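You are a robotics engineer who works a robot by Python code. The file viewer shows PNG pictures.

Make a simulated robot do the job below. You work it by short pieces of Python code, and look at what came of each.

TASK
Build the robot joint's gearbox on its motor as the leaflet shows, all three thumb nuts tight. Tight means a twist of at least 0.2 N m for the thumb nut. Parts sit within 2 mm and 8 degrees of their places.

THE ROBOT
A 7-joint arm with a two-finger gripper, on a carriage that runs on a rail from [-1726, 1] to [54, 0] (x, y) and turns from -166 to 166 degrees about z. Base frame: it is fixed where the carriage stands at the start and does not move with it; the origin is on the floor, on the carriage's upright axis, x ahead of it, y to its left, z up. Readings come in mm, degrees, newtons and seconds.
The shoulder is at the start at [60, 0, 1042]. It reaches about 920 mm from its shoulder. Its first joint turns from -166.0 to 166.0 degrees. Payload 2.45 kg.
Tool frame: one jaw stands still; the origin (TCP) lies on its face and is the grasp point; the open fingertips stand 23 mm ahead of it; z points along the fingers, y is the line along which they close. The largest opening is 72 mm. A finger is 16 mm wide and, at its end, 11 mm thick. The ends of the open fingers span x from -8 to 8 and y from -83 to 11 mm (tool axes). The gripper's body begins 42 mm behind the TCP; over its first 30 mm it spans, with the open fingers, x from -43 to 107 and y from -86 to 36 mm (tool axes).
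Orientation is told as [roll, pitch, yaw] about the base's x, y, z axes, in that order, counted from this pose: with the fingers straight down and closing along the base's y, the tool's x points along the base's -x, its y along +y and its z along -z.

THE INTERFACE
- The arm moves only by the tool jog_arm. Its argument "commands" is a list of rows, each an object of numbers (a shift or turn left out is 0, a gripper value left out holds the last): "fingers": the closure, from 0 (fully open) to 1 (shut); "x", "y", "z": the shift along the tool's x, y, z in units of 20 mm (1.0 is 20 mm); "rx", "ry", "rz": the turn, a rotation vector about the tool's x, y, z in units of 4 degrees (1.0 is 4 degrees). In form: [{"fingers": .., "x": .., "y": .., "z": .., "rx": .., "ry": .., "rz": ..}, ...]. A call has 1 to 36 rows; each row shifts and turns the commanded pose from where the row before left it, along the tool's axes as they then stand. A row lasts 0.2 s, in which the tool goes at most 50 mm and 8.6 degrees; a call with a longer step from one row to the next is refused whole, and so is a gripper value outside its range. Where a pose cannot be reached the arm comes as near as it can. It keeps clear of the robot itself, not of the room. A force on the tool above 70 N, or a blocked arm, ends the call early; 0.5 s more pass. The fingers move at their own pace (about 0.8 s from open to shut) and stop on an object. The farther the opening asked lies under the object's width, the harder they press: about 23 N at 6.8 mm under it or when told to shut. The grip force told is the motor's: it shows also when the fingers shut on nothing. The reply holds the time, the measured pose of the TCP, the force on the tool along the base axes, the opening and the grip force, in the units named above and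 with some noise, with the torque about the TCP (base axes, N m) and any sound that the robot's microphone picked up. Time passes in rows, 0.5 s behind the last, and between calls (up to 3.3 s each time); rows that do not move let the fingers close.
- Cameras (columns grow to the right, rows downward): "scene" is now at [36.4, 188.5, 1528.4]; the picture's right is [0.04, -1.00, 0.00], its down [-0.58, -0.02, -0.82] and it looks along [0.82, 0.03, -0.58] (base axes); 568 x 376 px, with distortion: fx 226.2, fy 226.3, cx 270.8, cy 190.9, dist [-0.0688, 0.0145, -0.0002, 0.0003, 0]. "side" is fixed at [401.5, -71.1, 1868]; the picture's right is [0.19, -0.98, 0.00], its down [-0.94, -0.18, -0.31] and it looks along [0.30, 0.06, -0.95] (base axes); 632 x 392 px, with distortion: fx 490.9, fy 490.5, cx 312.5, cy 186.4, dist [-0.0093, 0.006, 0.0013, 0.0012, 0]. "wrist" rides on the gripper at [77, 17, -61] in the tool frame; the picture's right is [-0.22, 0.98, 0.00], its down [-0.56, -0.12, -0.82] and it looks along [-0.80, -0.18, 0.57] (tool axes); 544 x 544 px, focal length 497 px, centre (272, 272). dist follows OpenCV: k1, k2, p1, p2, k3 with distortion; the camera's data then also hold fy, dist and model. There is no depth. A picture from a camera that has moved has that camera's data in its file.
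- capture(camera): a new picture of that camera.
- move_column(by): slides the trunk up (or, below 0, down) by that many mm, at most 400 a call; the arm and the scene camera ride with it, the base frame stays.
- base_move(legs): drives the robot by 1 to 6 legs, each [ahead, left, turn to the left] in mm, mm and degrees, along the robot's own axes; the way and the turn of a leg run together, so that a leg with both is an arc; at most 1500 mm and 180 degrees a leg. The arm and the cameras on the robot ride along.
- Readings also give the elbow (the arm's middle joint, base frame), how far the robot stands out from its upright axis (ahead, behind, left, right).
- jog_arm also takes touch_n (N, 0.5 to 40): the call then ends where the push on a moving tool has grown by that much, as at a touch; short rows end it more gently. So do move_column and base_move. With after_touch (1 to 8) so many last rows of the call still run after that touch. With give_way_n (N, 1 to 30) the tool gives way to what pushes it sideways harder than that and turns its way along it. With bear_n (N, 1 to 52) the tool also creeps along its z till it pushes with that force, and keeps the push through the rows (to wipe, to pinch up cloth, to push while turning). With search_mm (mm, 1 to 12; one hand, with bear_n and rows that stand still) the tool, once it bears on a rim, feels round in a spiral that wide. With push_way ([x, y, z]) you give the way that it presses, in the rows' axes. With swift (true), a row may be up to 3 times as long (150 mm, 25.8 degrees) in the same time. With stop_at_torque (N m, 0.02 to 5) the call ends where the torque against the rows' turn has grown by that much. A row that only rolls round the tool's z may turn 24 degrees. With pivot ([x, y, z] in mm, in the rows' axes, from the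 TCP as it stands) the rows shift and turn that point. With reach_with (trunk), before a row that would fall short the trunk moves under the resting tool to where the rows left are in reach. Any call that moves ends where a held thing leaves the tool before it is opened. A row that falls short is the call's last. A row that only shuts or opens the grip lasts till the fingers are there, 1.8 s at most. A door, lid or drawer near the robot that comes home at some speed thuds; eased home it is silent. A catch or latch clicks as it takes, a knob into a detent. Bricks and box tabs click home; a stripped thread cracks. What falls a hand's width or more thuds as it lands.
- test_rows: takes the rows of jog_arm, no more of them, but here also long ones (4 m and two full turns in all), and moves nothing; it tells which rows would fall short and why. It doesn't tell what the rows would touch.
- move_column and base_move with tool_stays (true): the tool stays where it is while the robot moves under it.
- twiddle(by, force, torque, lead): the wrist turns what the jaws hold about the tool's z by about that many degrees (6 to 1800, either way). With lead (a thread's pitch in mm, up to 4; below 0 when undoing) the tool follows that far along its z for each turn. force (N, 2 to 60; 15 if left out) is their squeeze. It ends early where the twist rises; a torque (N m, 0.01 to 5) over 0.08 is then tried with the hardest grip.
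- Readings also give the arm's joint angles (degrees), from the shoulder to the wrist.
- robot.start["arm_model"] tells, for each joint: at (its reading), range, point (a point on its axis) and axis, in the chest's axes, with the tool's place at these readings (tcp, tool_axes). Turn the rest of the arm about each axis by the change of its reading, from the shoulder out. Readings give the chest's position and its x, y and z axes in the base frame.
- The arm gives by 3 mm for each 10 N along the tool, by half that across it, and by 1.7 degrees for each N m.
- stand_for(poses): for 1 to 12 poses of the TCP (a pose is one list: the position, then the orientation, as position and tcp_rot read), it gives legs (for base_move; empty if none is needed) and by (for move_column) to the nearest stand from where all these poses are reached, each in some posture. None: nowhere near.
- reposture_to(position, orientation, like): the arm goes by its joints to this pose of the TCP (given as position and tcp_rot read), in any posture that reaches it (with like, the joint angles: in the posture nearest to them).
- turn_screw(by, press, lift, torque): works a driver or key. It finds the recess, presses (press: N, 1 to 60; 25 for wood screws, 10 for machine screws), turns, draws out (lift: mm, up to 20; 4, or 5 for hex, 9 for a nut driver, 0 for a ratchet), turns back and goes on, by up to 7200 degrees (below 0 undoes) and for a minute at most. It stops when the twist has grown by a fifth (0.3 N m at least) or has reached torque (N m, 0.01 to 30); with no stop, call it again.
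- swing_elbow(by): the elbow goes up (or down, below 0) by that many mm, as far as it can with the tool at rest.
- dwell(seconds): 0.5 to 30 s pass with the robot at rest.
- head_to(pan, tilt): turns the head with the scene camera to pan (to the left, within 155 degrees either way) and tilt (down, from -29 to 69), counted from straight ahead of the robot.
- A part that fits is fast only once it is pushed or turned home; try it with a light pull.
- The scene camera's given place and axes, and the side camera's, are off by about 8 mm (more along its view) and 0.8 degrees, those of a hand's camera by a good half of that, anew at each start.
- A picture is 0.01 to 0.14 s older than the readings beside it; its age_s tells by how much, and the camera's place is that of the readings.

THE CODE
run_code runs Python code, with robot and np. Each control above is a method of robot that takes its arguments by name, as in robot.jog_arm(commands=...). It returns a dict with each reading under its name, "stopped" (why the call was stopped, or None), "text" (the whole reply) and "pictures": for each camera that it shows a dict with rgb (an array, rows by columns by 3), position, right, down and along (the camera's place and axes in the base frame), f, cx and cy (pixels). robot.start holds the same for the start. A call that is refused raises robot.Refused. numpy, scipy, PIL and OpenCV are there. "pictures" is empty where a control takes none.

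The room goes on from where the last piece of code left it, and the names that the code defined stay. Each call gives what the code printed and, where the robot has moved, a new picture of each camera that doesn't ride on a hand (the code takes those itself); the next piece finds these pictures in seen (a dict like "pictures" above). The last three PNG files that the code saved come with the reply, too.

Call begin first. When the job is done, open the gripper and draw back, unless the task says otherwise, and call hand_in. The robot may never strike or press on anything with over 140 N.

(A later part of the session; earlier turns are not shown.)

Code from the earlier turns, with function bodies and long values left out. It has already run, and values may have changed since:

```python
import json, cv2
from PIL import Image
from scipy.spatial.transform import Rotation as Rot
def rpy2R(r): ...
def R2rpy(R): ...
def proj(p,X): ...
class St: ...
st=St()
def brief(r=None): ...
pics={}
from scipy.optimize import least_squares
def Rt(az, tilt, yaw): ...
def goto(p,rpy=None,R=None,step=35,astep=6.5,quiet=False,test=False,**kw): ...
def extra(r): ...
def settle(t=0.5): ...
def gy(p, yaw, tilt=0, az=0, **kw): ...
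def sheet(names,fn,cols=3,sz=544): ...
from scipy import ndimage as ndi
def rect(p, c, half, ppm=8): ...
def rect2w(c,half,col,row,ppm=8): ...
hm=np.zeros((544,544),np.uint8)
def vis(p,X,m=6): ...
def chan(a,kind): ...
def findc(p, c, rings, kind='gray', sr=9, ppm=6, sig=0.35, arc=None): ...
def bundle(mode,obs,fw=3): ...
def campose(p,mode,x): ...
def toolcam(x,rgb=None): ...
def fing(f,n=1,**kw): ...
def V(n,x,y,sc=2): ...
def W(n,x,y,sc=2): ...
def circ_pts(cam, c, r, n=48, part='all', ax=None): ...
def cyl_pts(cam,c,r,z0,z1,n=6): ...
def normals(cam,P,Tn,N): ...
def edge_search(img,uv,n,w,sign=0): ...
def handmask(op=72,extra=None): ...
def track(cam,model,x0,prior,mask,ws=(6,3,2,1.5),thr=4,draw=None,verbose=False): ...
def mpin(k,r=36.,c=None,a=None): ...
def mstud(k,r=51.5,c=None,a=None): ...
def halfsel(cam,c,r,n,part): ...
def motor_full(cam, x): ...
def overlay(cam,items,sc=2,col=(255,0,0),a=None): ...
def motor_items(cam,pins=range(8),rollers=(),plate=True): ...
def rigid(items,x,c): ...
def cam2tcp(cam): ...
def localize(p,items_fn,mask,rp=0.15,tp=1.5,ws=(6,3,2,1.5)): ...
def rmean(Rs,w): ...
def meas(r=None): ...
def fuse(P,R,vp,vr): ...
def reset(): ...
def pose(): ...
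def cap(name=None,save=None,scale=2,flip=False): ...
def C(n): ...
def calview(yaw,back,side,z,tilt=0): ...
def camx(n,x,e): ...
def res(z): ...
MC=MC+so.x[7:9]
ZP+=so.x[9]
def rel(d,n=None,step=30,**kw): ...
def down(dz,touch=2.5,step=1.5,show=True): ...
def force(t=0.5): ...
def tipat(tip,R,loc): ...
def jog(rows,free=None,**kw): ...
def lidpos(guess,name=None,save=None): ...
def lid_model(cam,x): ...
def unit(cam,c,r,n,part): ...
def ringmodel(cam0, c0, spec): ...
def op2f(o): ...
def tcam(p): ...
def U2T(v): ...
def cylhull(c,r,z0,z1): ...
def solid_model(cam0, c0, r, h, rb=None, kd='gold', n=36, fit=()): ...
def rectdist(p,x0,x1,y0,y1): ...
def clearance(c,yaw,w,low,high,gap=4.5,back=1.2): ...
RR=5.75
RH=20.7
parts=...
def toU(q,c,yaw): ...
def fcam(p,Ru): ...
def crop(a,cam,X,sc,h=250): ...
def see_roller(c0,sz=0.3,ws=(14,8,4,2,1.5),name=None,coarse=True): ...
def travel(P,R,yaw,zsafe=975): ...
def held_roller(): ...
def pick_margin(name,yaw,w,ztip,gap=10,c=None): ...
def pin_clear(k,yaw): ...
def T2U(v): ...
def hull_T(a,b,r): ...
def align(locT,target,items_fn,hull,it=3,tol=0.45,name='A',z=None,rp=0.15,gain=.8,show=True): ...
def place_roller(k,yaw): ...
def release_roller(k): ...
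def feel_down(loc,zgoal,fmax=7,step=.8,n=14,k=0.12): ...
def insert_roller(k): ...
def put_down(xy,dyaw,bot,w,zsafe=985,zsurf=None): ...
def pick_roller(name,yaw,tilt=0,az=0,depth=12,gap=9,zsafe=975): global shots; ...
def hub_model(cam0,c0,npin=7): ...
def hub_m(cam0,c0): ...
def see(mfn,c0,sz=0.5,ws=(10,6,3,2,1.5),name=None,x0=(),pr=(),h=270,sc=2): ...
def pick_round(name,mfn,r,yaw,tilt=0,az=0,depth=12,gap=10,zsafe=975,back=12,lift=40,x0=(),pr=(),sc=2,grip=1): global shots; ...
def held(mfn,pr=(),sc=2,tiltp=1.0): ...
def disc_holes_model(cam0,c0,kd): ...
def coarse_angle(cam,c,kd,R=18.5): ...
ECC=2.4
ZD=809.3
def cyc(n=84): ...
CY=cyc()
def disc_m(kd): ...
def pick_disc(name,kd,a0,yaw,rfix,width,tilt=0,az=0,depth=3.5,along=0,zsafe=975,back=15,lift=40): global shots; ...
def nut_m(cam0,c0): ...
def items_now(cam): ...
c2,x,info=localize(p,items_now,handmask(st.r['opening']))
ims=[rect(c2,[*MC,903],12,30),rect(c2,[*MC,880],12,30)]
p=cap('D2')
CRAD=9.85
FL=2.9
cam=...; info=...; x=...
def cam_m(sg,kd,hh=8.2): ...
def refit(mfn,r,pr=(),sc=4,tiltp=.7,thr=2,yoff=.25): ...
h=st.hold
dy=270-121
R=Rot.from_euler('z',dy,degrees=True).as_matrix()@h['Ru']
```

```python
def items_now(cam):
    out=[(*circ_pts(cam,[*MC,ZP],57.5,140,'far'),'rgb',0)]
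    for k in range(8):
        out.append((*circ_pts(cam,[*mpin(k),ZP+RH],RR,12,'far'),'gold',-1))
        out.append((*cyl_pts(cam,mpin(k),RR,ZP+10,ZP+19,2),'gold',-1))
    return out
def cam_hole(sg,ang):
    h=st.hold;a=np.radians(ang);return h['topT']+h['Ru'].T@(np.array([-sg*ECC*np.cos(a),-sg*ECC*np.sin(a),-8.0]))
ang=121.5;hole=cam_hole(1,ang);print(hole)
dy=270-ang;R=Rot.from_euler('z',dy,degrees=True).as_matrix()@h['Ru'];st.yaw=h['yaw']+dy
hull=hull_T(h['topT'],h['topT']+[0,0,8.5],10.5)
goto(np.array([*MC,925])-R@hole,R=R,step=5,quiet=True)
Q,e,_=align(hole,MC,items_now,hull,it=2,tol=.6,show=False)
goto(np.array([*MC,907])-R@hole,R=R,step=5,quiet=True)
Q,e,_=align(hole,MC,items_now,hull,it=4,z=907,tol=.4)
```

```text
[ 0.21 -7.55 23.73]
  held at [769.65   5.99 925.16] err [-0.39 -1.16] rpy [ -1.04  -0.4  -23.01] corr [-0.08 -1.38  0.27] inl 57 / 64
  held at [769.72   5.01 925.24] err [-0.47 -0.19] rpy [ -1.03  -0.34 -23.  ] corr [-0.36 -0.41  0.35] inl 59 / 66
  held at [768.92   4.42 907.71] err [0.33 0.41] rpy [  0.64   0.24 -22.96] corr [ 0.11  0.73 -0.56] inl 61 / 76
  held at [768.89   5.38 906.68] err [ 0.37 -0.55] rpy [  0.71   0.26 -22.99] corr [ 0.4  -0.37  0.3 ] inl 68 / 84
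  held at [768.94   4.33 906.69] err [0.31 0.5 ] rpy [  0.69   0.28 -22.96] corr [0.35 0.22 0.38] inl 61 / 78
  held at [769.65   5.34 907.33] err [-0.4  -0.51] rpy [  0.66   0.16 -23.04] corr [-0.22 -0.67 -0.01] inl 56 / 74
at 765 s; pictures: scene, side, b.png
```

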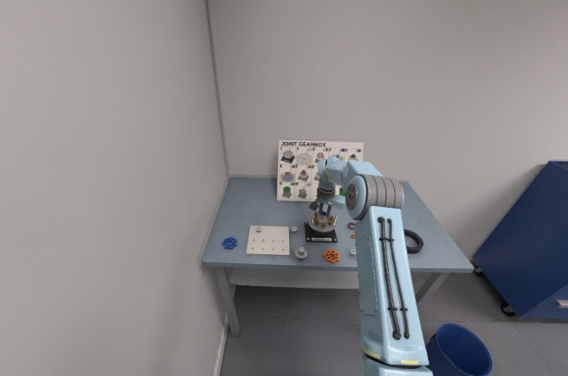

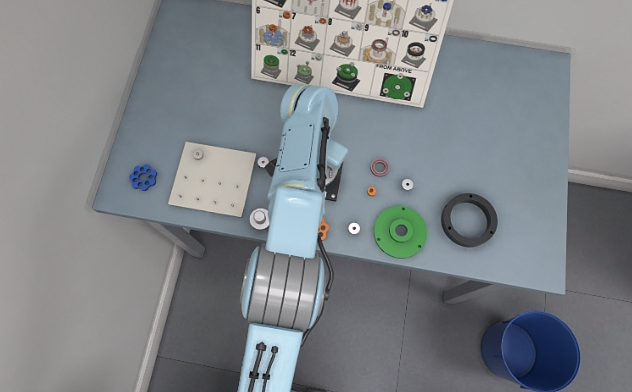

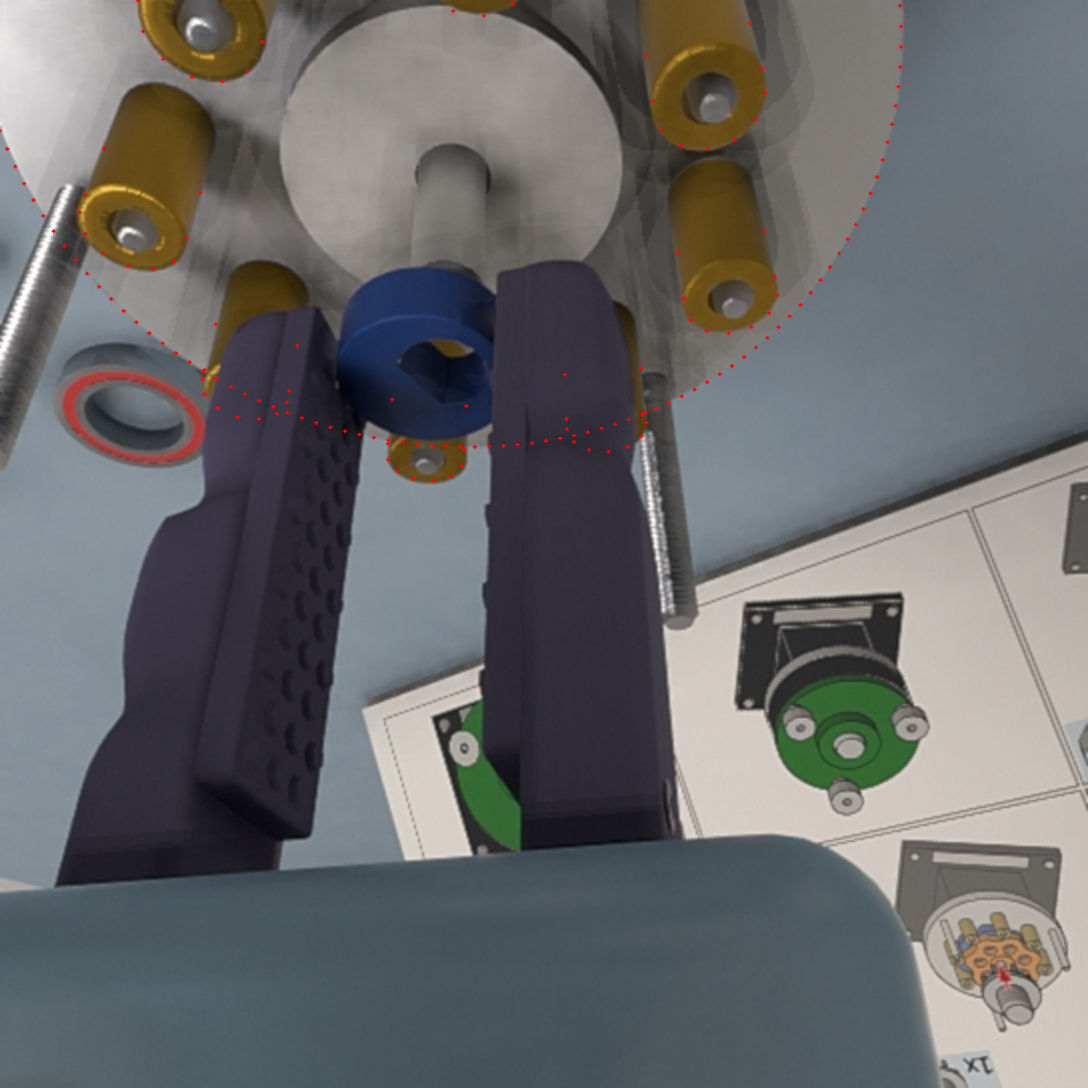

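```python
def align(locT,target,items_fn,hull,it=3,tol=0.45,name='A',z=None,rp=0.02,gain=.7,show=True):
    for i in range(it):
        settle();p=cap(name);mask=handmask(st.r['opening'],hull)
        c2,x,info=localize(p,items_fn,mask,rp=rp)
        P,R=cam2tcp(c2);Q=P+R@locT;e=np.array(target[:2])-Q[:2]
        print('  held at',Q,'err',e,'rpy',R2rpy(R),'corr',x[:3],'inl',info['inl'],'/',info['n'])
        if info['inl']<20 or np.linalg.norm(x[:3])>4: 
            Image.fromarray(overlay(c2,items_fn(c2))).save('b.png');raise RuntimeError('poor localisation')
        st.P=Q-st.R@locT;st.vp=.1
        if np.linalg.norm(e)<tol or i==it-1: break
        rel([gain*e[0],gain*e[1],0 if z is None else z-Q[2]],free=True)
    if show: Image.fromarray(overlay(c2,items_fn(c2))).save('b.png')
    return Q,e,c2
reset();print(R2rpy(st.R),R2rpy(R))
goto(np.array([*MC,908])-R@hole,R=R,step=5)
Q,e,_=align(hole,MC,items_now,hull,it=3,z=907,tol=.55,show=False)
r=down(Q[2]-897,touch=4,step=.7);print((st.P+st.R@hole),force())
cap('x','c.png',1.5)
```

```text
[  1.14   0.26 -22.88] [  0.   0. -23.]
t 765.2 pos [772.6, 11.2, 931.6] rot [0.3, -0.3, -22.9] F [-0.2, 0.3, -0.4] T [0.0, 0.0, 0.02] open 18.6 ff 22.6  
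  held at [769.63   4.37 907.64] err [-0.38  0.46] rpy [ -0.27  -0.16 -22.97] corr [-0.13  0.02  0.7 ] inl 59 / 75
  held at [769.64   5.34 907.57] err [-0.38 -0.51] rpy [ -0.26  -0.14 -22.97] corr [-0.02 -0.83 -0.4 ] inl 59 / 74
  held at [768.9    4.86 906.86] err [ 0.36 -0.03] rpy [ -0.19  -0.12 -22.96] corr [0.56 0.11 0.12] inl 58 / 76
t 771.1 pos [772.7, 10.1, 920.9] rot [0.3, -0.2, -22.9] F [-0.3, 0.1, -0.1] T [0.01, -0.01, -0.01] open 18.6 ff 22.9  
[768.98   4.74 896.85] [ 0.31  0.4  -0.2 ]
at 772 s; pictures: scene, side, c.png
```

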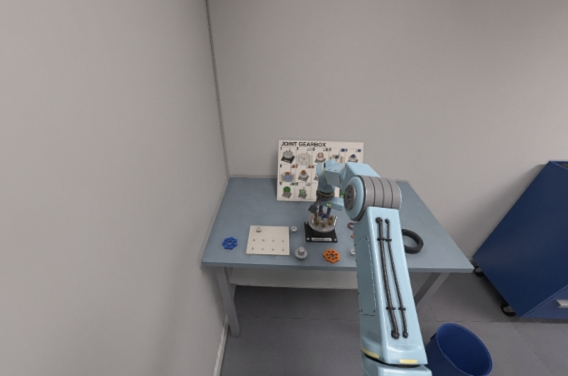

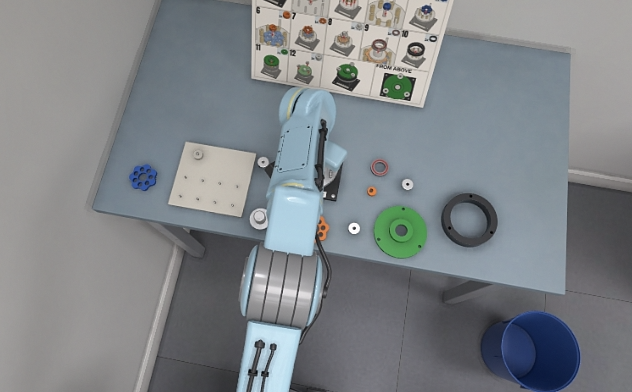

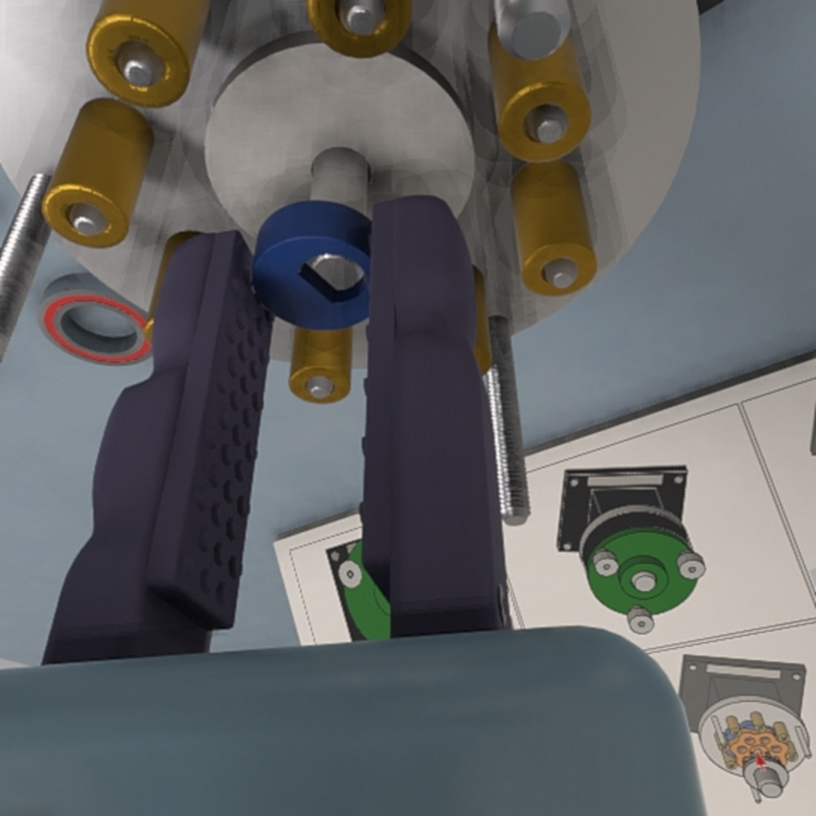

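```python
r=down(14,touch=4,step=1.5);print((st.P+st.R@hole))
if not r['stopped']:
    r=down(6,touch=3,step=.6);print((st.P+st.R@hole),force())
    fing(op2f(22.8),2);brief();rel(st.R[:,1]*1.2);rel([0,0,26],n=8);rel([0,0,25],n=2);brief()
parts.pop('bcam')
goto(st.P+[-32,14,0],quiet=True);settle();p=cap('E1','a.png')
```

```text
t 774.0 pos [772.6, 9.3, 905.5] rot [0.3, -0.2, -22.9] F [0.1, -0.5, -0.5] T [0.01, 0.01, 0.02] open 18.6 ff 22.9  
[769.07   4.46 882.65]
t 775.9 pos [772.4, 12.7, 902.8] rot [0.3, -0.2, -22.9] F [0.4, -0.3, 0.3] T [-0.05, 0.01, 0.0] open 18.6 ff 22.9 STOP stopped in row 7: the force on the tool changed by as much as was asked; the commanded pose now lies on the row's line, as far along as the tool got
   >> stopped in row 7: the force on the tool changed by as much as was asked; the commanded pose now lies on the row's line, as far along as the tool got
[768.89   5.39 879.3 ] [ 0.08 -0.08  0.24]
t 777.2 pos [772.6, 12.9, 902.6] rot [0.0, 0.3, -23.0] F [0.2, 0.7, -0.4] T [0.01, -0.01, -0.01] open 22.9 ff 0.0  
t 780.5 pos [773.5, 11.2, 953.8] rot [0.0, 0.3, -23.0] F [0.9, 1.2, 0.4] T [-0.02, 0.02, -0.01] open 22.9 ff 0.0
at 782 s; pictures: scene, side, a.png
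```

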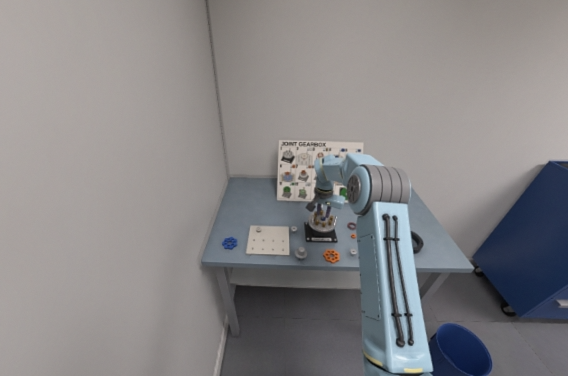

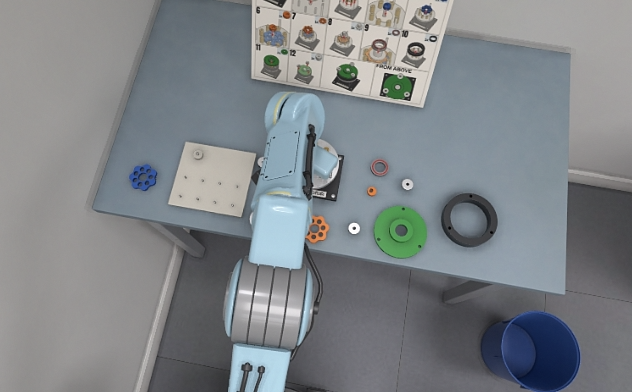

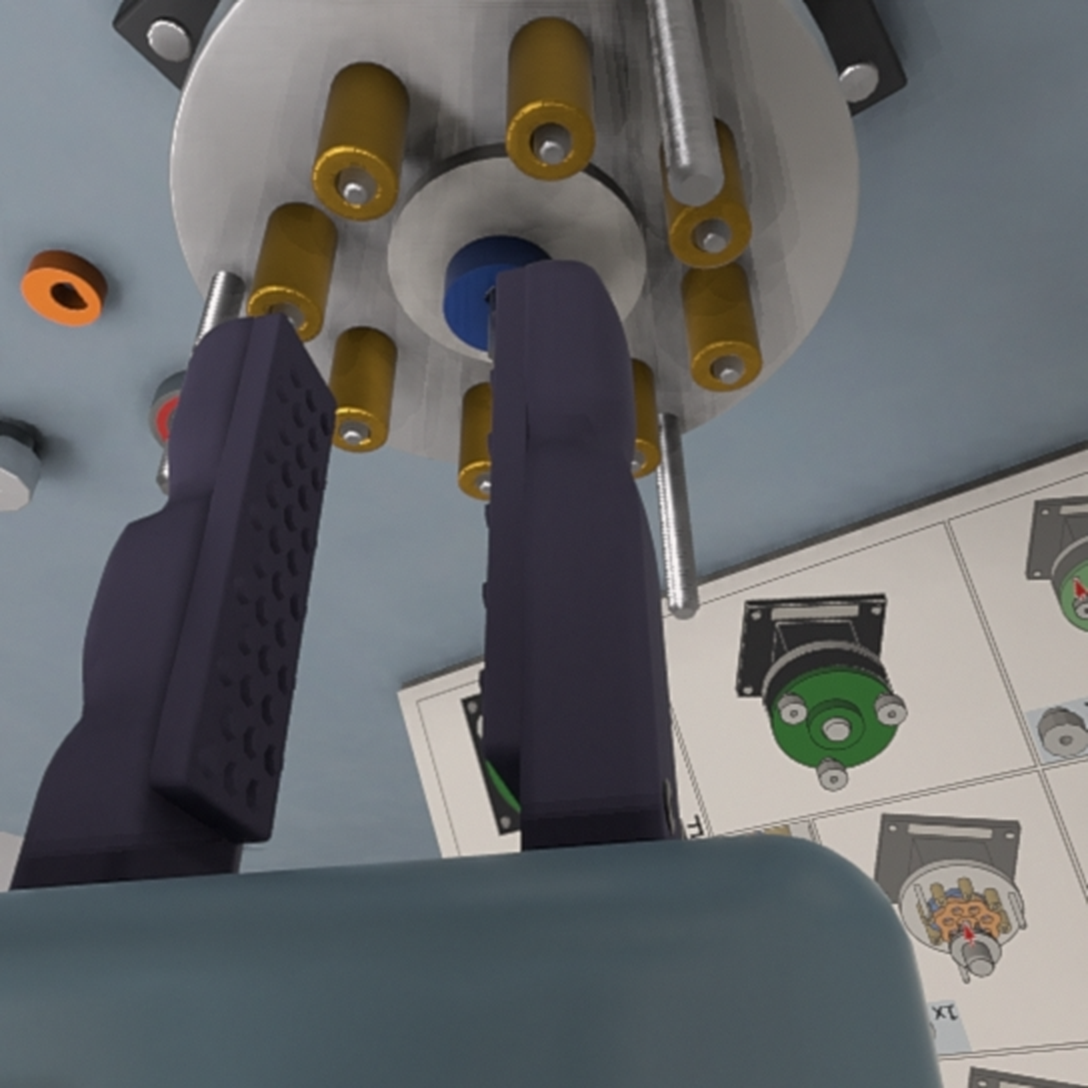

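```python
fing(0)
vs=[]
for yaw,back,side in((-22,22,32),(-112,22,32),(68,22,32)):
    a=np.radians(yaw);f=np.array([np.cos(a),np.sin(a)]);l=np.array([-f[1],f[0]])
    gy([*(MC-back*f+side*l),955],yaw,quiet=True);settle();n='E%d'%(len(vs)+2);cap(n);vs.append(n)
ROFF=np.zeros((8,2));BC=np.array([MC[0],MC[1]-ECC,887.8])
def scene_items(cam,roff,bc,ztip=899.3):
    out=[(*circ_pts(cam,[*MC,ZP],57.5,140,'far'),'rgb',0)]
    for k in range(8):
        t,d=unit(cam,[*mpin(k),ZP+RH],RR,20,'far');out.append((np.array([*(mpin(k)+roff[k]),ZP+RH])+d*RR,t,d,'gold',-1))
        P,t,d=cyl_pts(cam,mpin(k),RR,ZP+10,ZP+19,3);out.append((P+[*roff[k],0],t,d,'gold',-1))
    if bc is not None:
        t,d=unit(cam,BC,10,40,'all');out.append((bc+d*CRAD,t,d,'rgb',0))
        t,d=unit(cam,BC,10,40,'near');out.append((bc-[0,0,7.8]+d*CRAD,t,d,'blue',-1))
    out.append((*cyl_pts(cam,MC,4.4,892,901,5),'gray',0))
    return out[:-1]
cams={n:localize(pics[n],items_now,handmask(),rp=0.02)[0] for n in vs}
for it in range(3):
    D=[]
    for n in vs:
        cam=cams[n];its=scene_items(cam,ROFF,BC);mask=handmask();UV=[];NN=[];OK=[]
        for P,Tn,N,kd,sg in its:
            img=ndi.gaussian_filter(cam['rgb'].astype(np.float32),(.6,.6,0)) if kd=='rgb' else ndi.gaussian_filter(chan(cam['rgb'],kd),.6)
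            uv,nn=normals(cam,P,Tn,N);d,m=edge_search(img,uv,nn,[4,2.5,2][it],sg);ui=np.clip(uv.astype(int),0,543)
            UV.append(uv+nn*d[:,None]);NN.append(nn);OK.append((m>4)&(uv.min(1)>4)&(uv.max(1)<540)&(mask[ui[:,1],ui[:,0]]==0))
        D.append((np.concatenate(UV),np.concatenate(NN),np.concatenate(OK)))
    def res(z):
        out=[]
        for i,n in enumerate(vs):
            P=np.concatenate([q[0] for q in scene_items(cams[n],z[:16].reshape(8,2),z[16:19])])+z[19+3*i:22+3*i]
            out.append(((proj(cams[n],P)-D[i][0])*D[i][1]).sum(1)[D[i][2]])
        return np.r_[np.concatenate(out),z[:16]*1.0,z[19:]*.3]
    so=least_squares(res,np.r_[ROFF.ravel(),BC,np.zeros(9)],loss='cauchy',f_scale=.6,max_nfev=15)
    ROFF=so.x[:16].reshape(8,2);BC=so.x[16:19]
    for i,n in enumerate(vs): cams[n]['position']=cams[n]['position']-so.x[19+3*i:22+3*i]
print(ROFF.T,BC,BC[:2]-MC,so.x[19:])
sheet([overlay(cams[n],scene_items(cams[n],ROFF,BC))[0:600,0:600] for n in vs],'a.png',3,600)
```

```text
[[ 0.04 -0.24 -0.21 -0.37 -0.3  -0.33  0.11  0.23]
 [-0.41 -0.11 -0.28  0.22  0.03 -0.41 -0.22 -0.34]] [769.02   1.97 888.08] [-0.23 -2.86] [ 0.01 -0.   -0.01  0.01  0.01 -0.01  0.02  0.01 -0.02]
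at 794 s; pictures: scene, side, a.png
```

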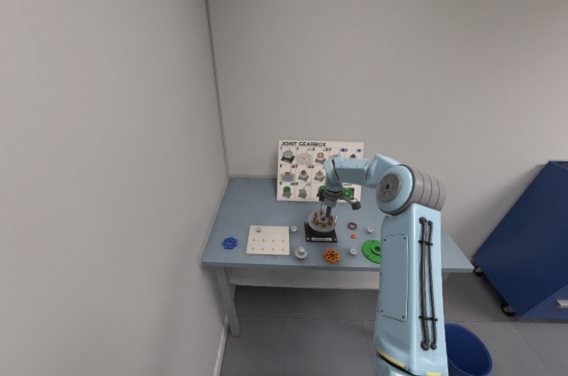

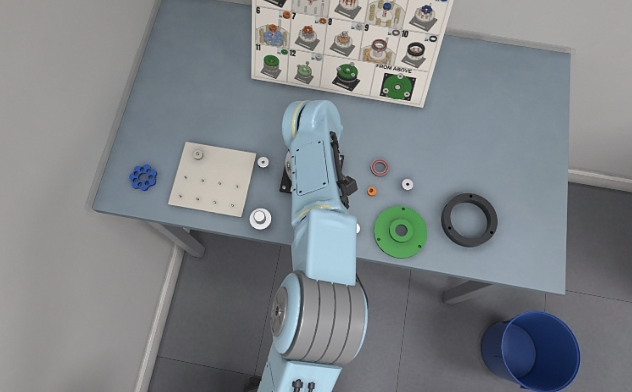

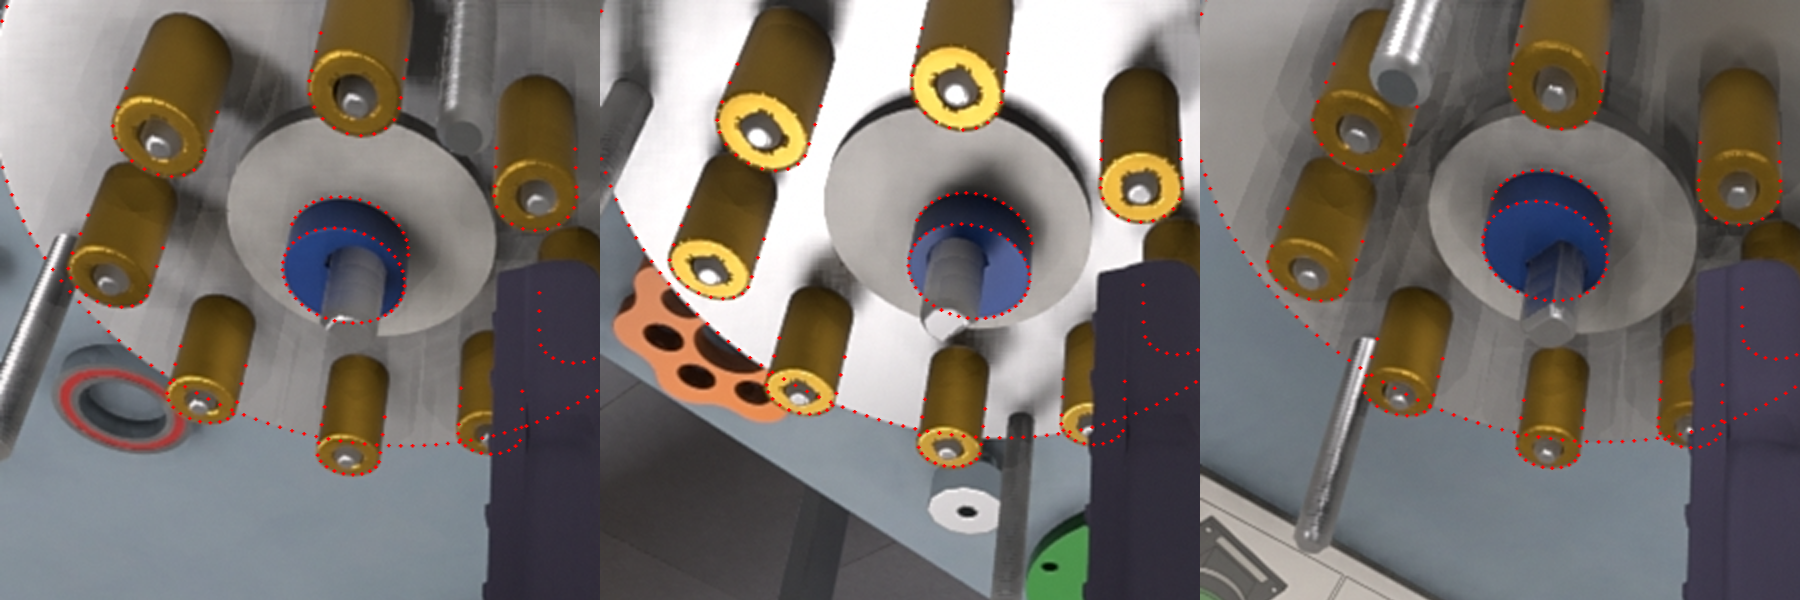

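```python
def items_now(cam): return scene_items(cam,ROFF,None)
travel([690,200,980],Rt(0,0,-170.8),-170.8,zsafe=980)
parts['bdisc']=([691.6,382.5],33,ZD)
pick_disc('bdisc','blue',22.1,-170.8,29.1,60.65,depth=3.3,zsafe=940,back=10);print(st.r['stands out'])
```

```text
seen [691.43 382.59 809.43  22.04] 173 / 185 in tool [ -9.91 -32.02  43.73]
  seen [691.73 382.42 809.2   22.  ] 155 / 169 in tool [  0.1  -32.98  28.85]
  seen [691.62 382.49 809.53  22.  ] 153 / 169 in tool [ -0.21 -32.99  18.6 ]
t 813.3 pos [696.4, 352.7, 827.6] rot [0.0, 0.0, -170.9] F [0.6, 0.0, 0.1] T [-0.03, -0.02, -0.02] open 59.6 ff 23.1  
  weight [-0.05  0.12 -0.77]
  held [ 0.05  0.01  0.19 -0.49 -0.36 22.21] 109 / 143 top [ -0.18 -29.08  18.48] bottom [ -0.24 -29.13  26.38] open 59.6
[753.0, 1987.0, 434.0, 218.0]
at 816 s; pictures: scene, side, a.png
```

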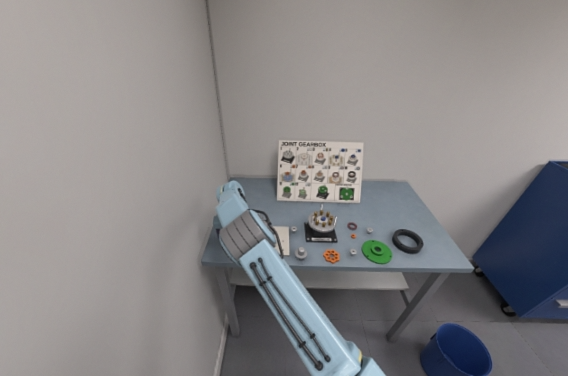

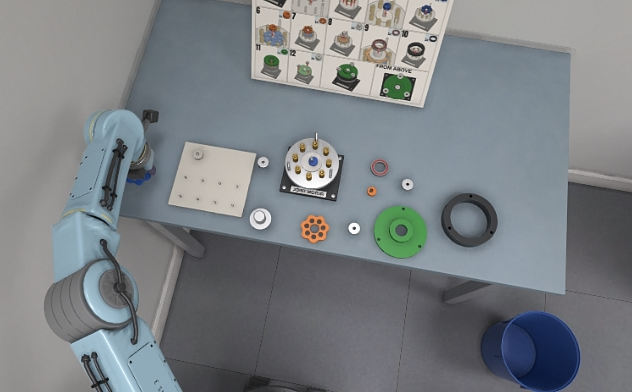

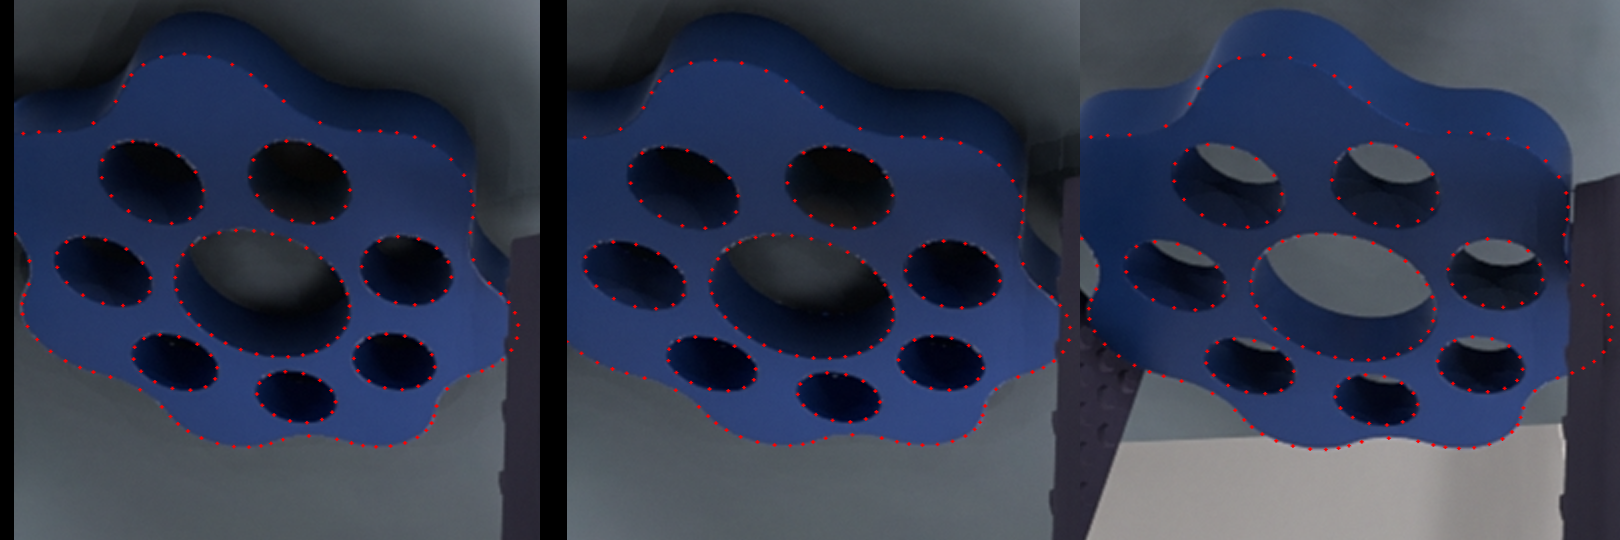

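```python
h=st.hold;parts.pop('bdisc')
rel([0,0,110]);goto([690,150,985],step=22,quiet=True)
dy=475.71-(h['x'][0]+5*360/7);R=Rot.from_euler('z',dy,degrees=True).as_matrix()@h['Ru'];print(dy,R2rpy(R))
R=rpy2R([0,0,R2rpy(R)[2]])
travel(np.array([*BC[:2],935])-R@h['bot'],R,h['yaw']+dy,zsafe=985)
def disc_hull():
    h=st.hold;Rz=Rot.from_euler('z',h['x'][0]+h.get('off',0),degrees=True).as_matrix()
    return [h['topT']+h['Ru'].T@(Rz@q*1.02+[0,0,z]) for q in CY[0] for z in(0,-8.3)]
x=refit(disc_m('blue'),29.2,[2],sc=2,tiltp=1.5,thr=3)
hull=disc_hull()
Q,e,_=align(h['bot'],BC,items_now,hull,it=2,tol=.6,show=False)
goto(np.array([*BC[:2],906])-st.R@h['bot'],step=5,quiet=True)
Q,e,_=align(h['bot'],BC,items_now,hull,it=3,tol=.5,z=906)
```

```text
196.3604811391009 [-0.01 -0.05 25.56]
  held [-0.27  0.01  0.32 -0.04 -0.1  21.97] 157 / 178 top [  0.09 -28.94  18.17] open 59.6
  held at [768.     3.5  935.32] err [ 1.02 -1.53] rpy [ 0.06  0.04 25.55] corr [ 0.53 -0.9  -0.52] inl 43 / 48
  held at [767.98   2.53 935.28] err [ 1.04 -0.56] rpy [ 0.08  0.05 25.55] corr [ 0.61 -0.11 -0.1 ] inl 46 / 48
  held at [769.4    0.79 906.44] err [-0.38  1.18] rpy [ 0.07  0.05 25.53] corr [ 0.46  0.33 -0.12] inl 45 / 51
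  held at [769.35   1.82 906.34] err [-0.32  0.15] rpy [ 0.07  0.05 25.55] corr [-0.02 -0.19 -0.34] inl 43 / 46
at 833 s; pictures: scene, side, a.png, b.png
```

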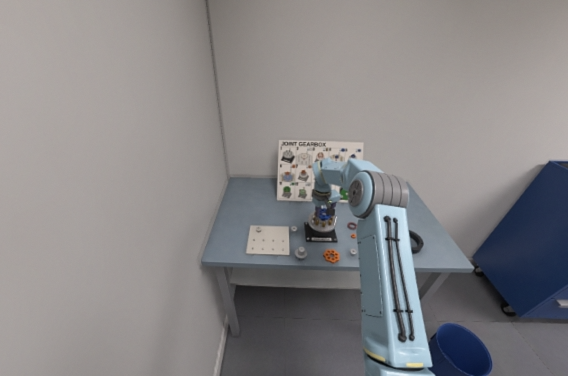

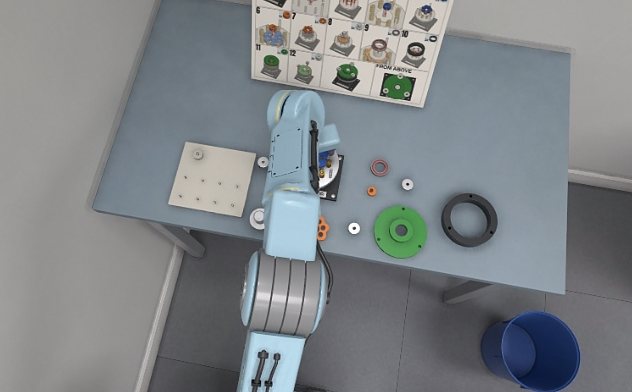

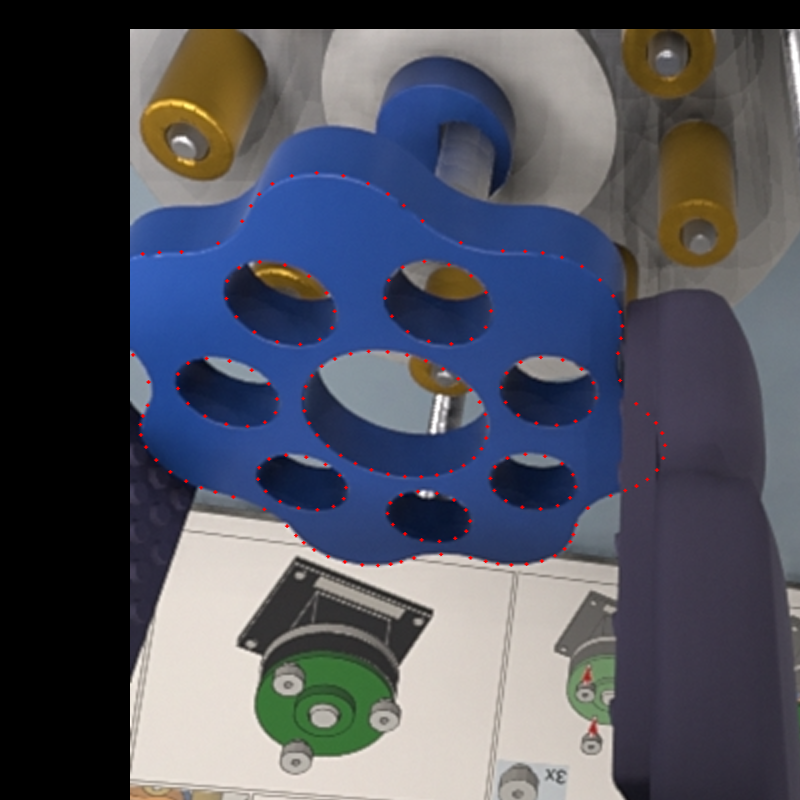

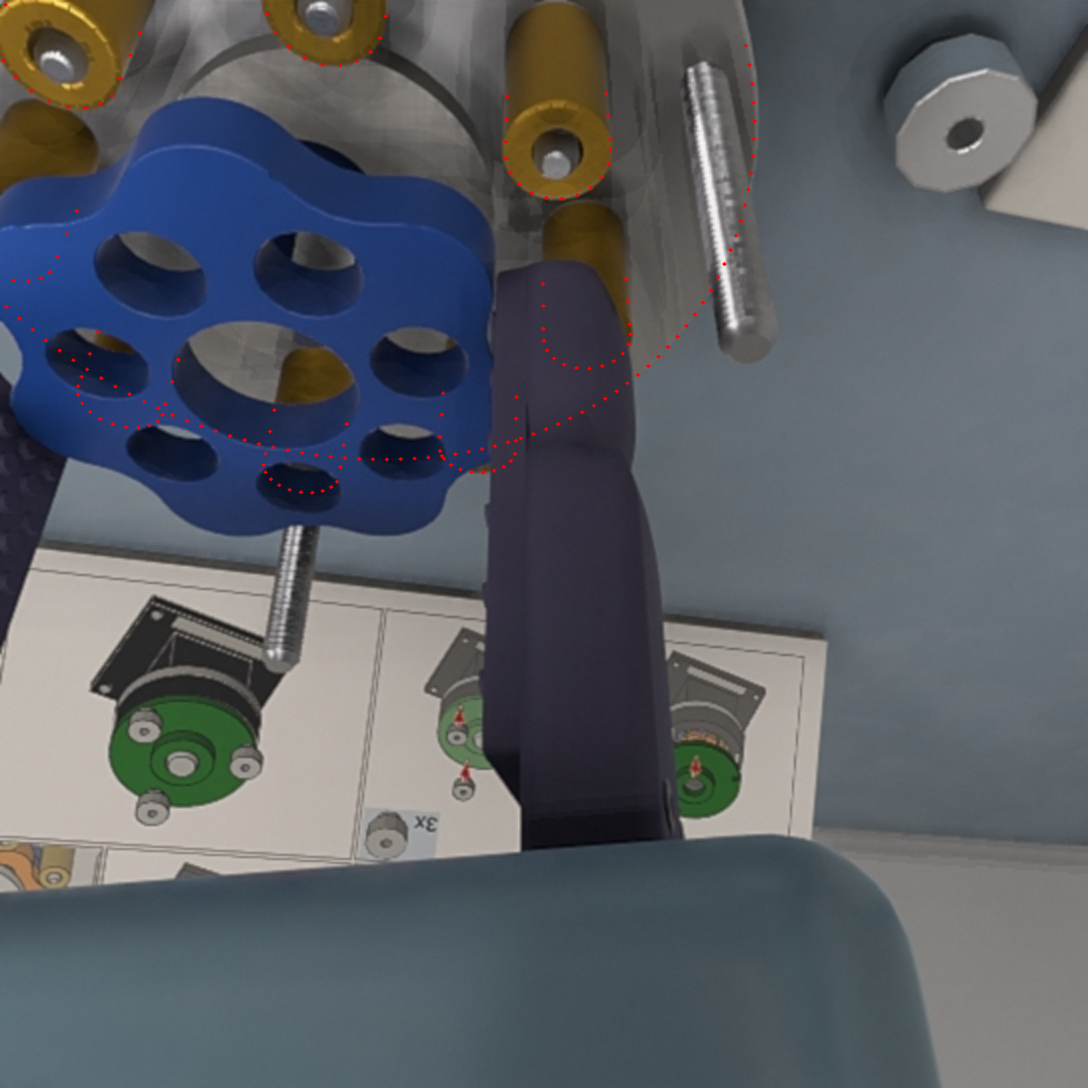

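```python
r=down(12.2,touch=3,step=.8);print(st.P+st.R@h['bot'],force())
Q,e,_=align(h['bot'],BC,items_now,hull,it=3,tol=.3,z=894.1);print(force())
```

```text
t 836.7 pos [756.7, 26.6, 919.5] rot [0.0, 0.1, 25.5] F [0.7, -0.3, 0.8] T [-0.03, -0.01, -0.03] open 59.6 ff 23.4  
[769.36   1.55 893.84] [-0.01 -0.13  1.1 ]
  held at [769.16   2.05 893.48] err [-0.14 -0.07] rpy [ 0.02  0.04 25.53] corr [ 0.39 -0.24  0.43] inl 37 / 41
[-0.17  0.23  1.13]
at 838 s; pictures: scene, side, b.png
```

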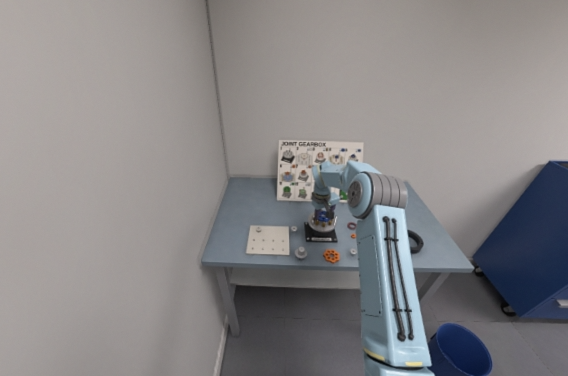

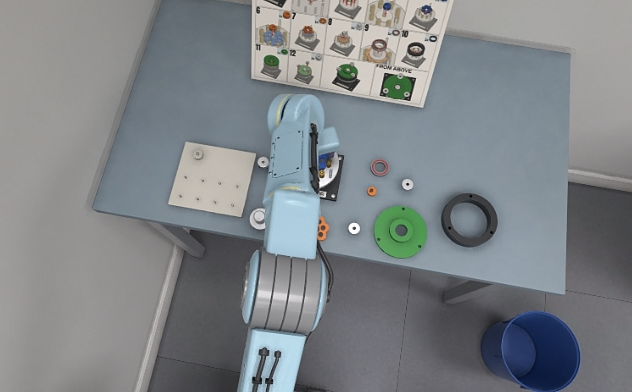

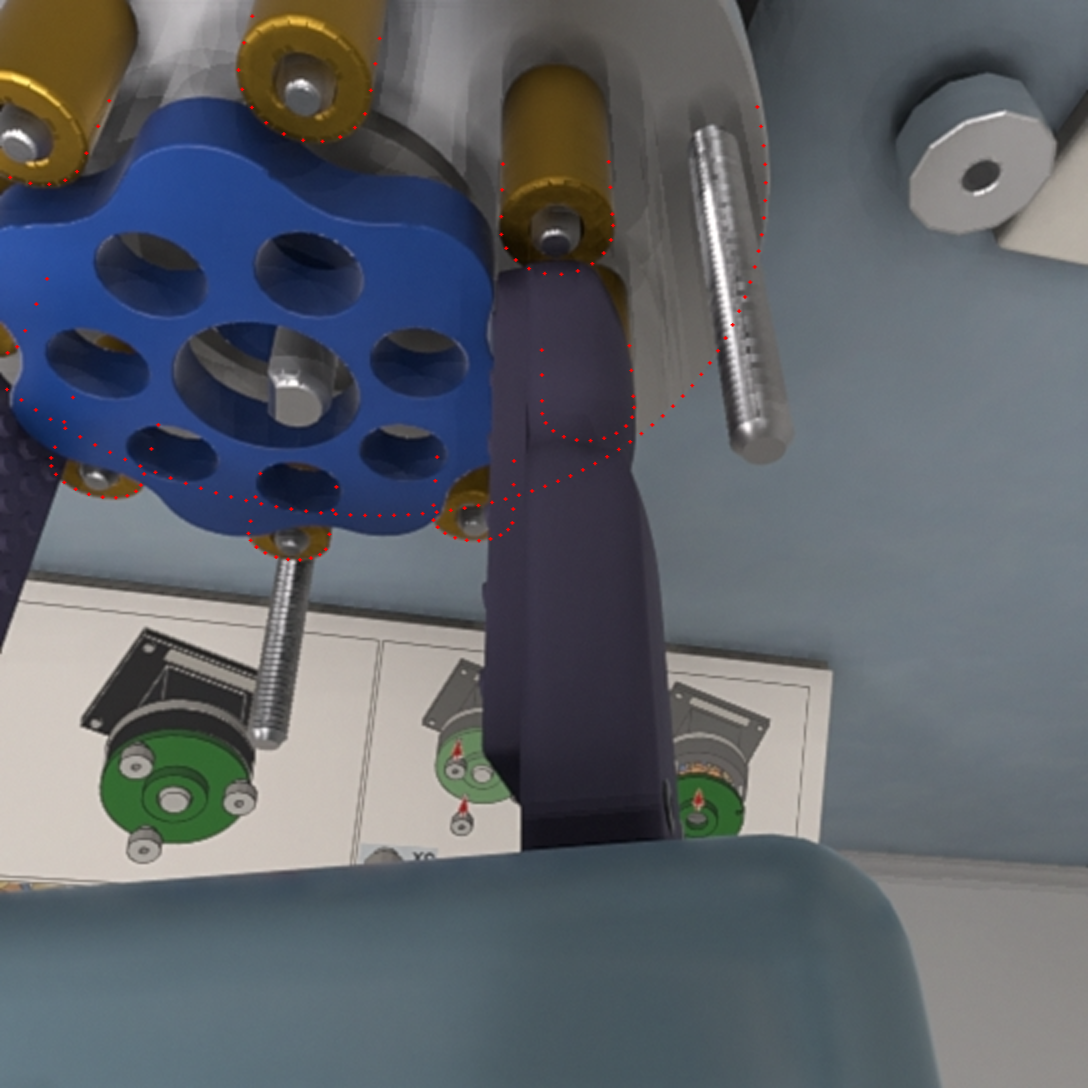

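```python
r=fing(op2f(65),3);brief();extra(r)
cap('x','c.png',1.5)
rel([0,0,4],n=2);rel([0,0,36],n=4);settle();p=cap('F1')
def disc_seat(p,kd,c0,a0,sz=6):
    c2,x,info=localize(p,items_now,handmask(p['op']),rp=0.02);mfn=disc_m(kd);m0=mfn(c2,c0);best=None
    for z in (c0[2],c0[2]+4,c0[2]+8):
        def m(cam,x):
            c=np.array(x[:3]);Rr=Rot.from_rotvec([x[4],x[5],0],degrees=True).as_matrix()
            return [((P-c)@Rr.T+c,t,N,k,s_) for P,t,N,k,s_ in m0(cam,x[:4])]
        x,info=track(c2,m,[c0[0],c0[1],z,a0,0,0],[1,1,3,2,3,3],handmask(p['op']),ws=(8,4,2,1.5),thr=3)
        if best is None or info['inl']>best[1]['inl']: best=(x,info)
    x,info=best;print('disc',x,info['inl'],info['n'],'off centre',x[:2]-MC)
    Image.fromarray(overlay(c2,m(c2,x))).save('a.png');return x
x=disc_seat(p,'blue',[*BC[:2],888],12.86)
```

```text
t 839.2 pos [756.7, 26.6, 919.5] rot [0.0, 0.1, 25.5] F [0.7, -0.3, 0.2] T [0.0, 0.02, -0.03] open 64.7 ff 0.0  
   >> mean force: [0.18, 0.37, 0.21]
disc [768.17   2.25 888.73  11.73   0.48  -0.08] 127 160 off centre [-1.08 -2.58]
at 842 s; pictures: scene, side, c.png, a.png
```

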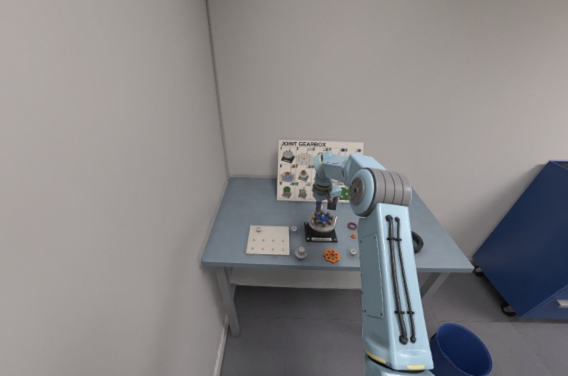

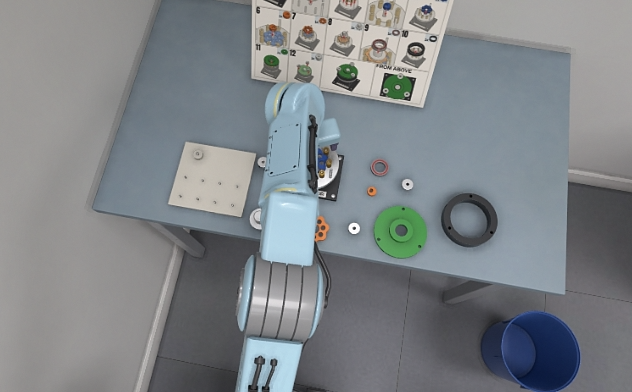

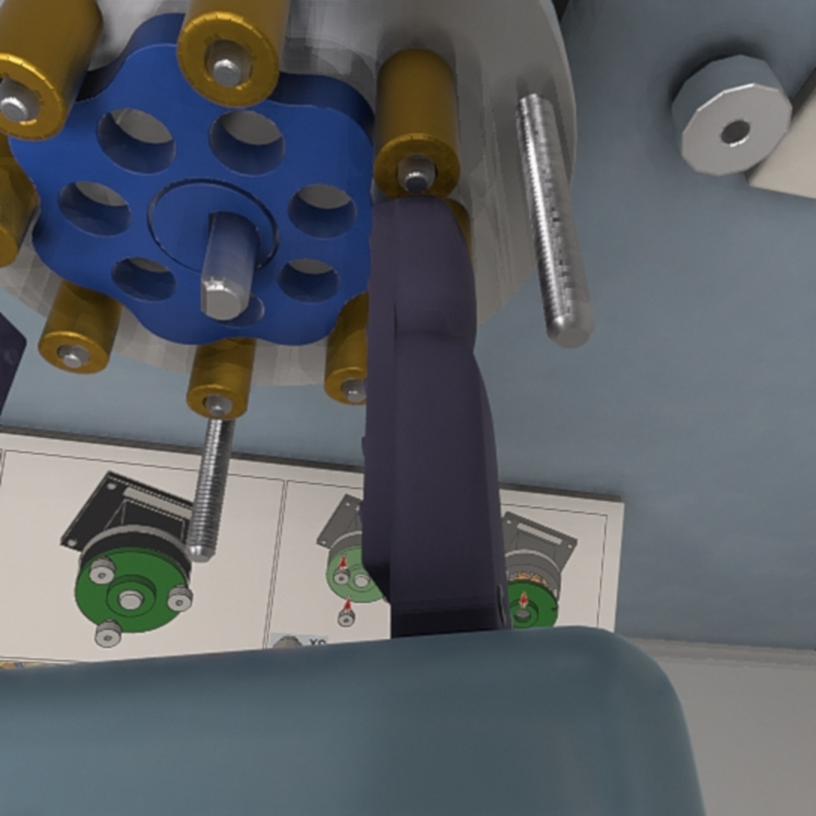

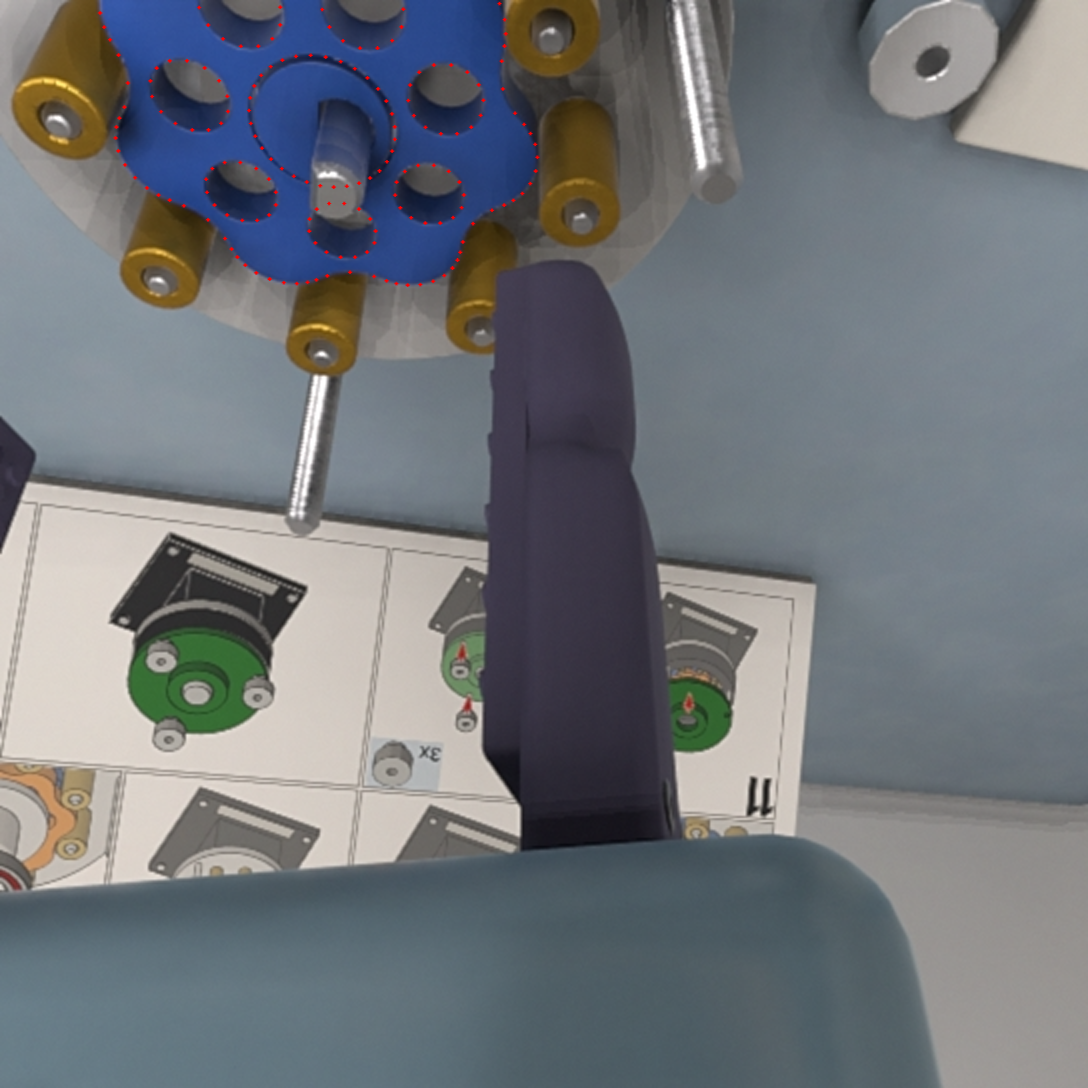

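```python
BD=x.copy()
parts['ocam']=([751.4,-134.4],10,809.4)
pick_round('ocam',cam_m(-1,''),CRAD,0,depth=6,x0=[66.5],pr=[4],sc=4,lift=30);parts.pop('ocam')
h=st.hold;h['height']=8.0;ang=h['x'][0]
dy=-90-ang;R=Rot.from_euler('z',dy,degrees=True).as_matrix()@h['Ru'];R=rpy2R([0,0,R2rpy(R)[2]])
travel(np.array([MC[0],MC[1]+ECC,935])-R@h['bot'],R,h['yaw']+dy,zsafe=975)
refit(cam_m(-1,''),CRAD,[4],tiltp=.3)
c2,x,info=localize(pics['held'],items_now,handmask(19,hull_T(h['topT'],h['topT']+[0,0,8.5],10.5)),rp=.02);print(x,info['inl'],info['n'])
sheet([rect(c2,[*MC,904],12,25),rect(c2,[*MC,888.1],12,25)],'b.png',2,600)
```

```text
seen [ 750.9  -135.05  809.53   64.77] 102 / 109 in tool [-11.8  -17.42  37.44]
  seen [ 750.64 -134.7   809.48   64.35] 88 / 97 in tool [  0.49 -12.8   16.45]
t 852.2 pos [749.5, -122.9, 825.9] rot [0.1, -0.2, 0.0] F [-0.4, -0.1, 0.5] T [0.02, 0.01, 0.03] open 18.9 ff 23.1  
  weight [-0.24 -0.25  0.24]
  held [ 3.31 -0.51 -2.88 -0.41 -3.29 67.23] 57 / 70 top [ -3.31 -10.36  19.08] bottom [ -3.37 -10.82  27.14] open 18.9
  held [-0.55 -0.53  0.73 -0.12 -0.11 69.84] 80 / 91 top [ -2.76 -10.13  18.34] open 18.9
[-0.99  0.44 -0.54  0.   -0.01 -0.01] 85 92
at 863 s; pictures: scene, side, a.png, b.png
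```

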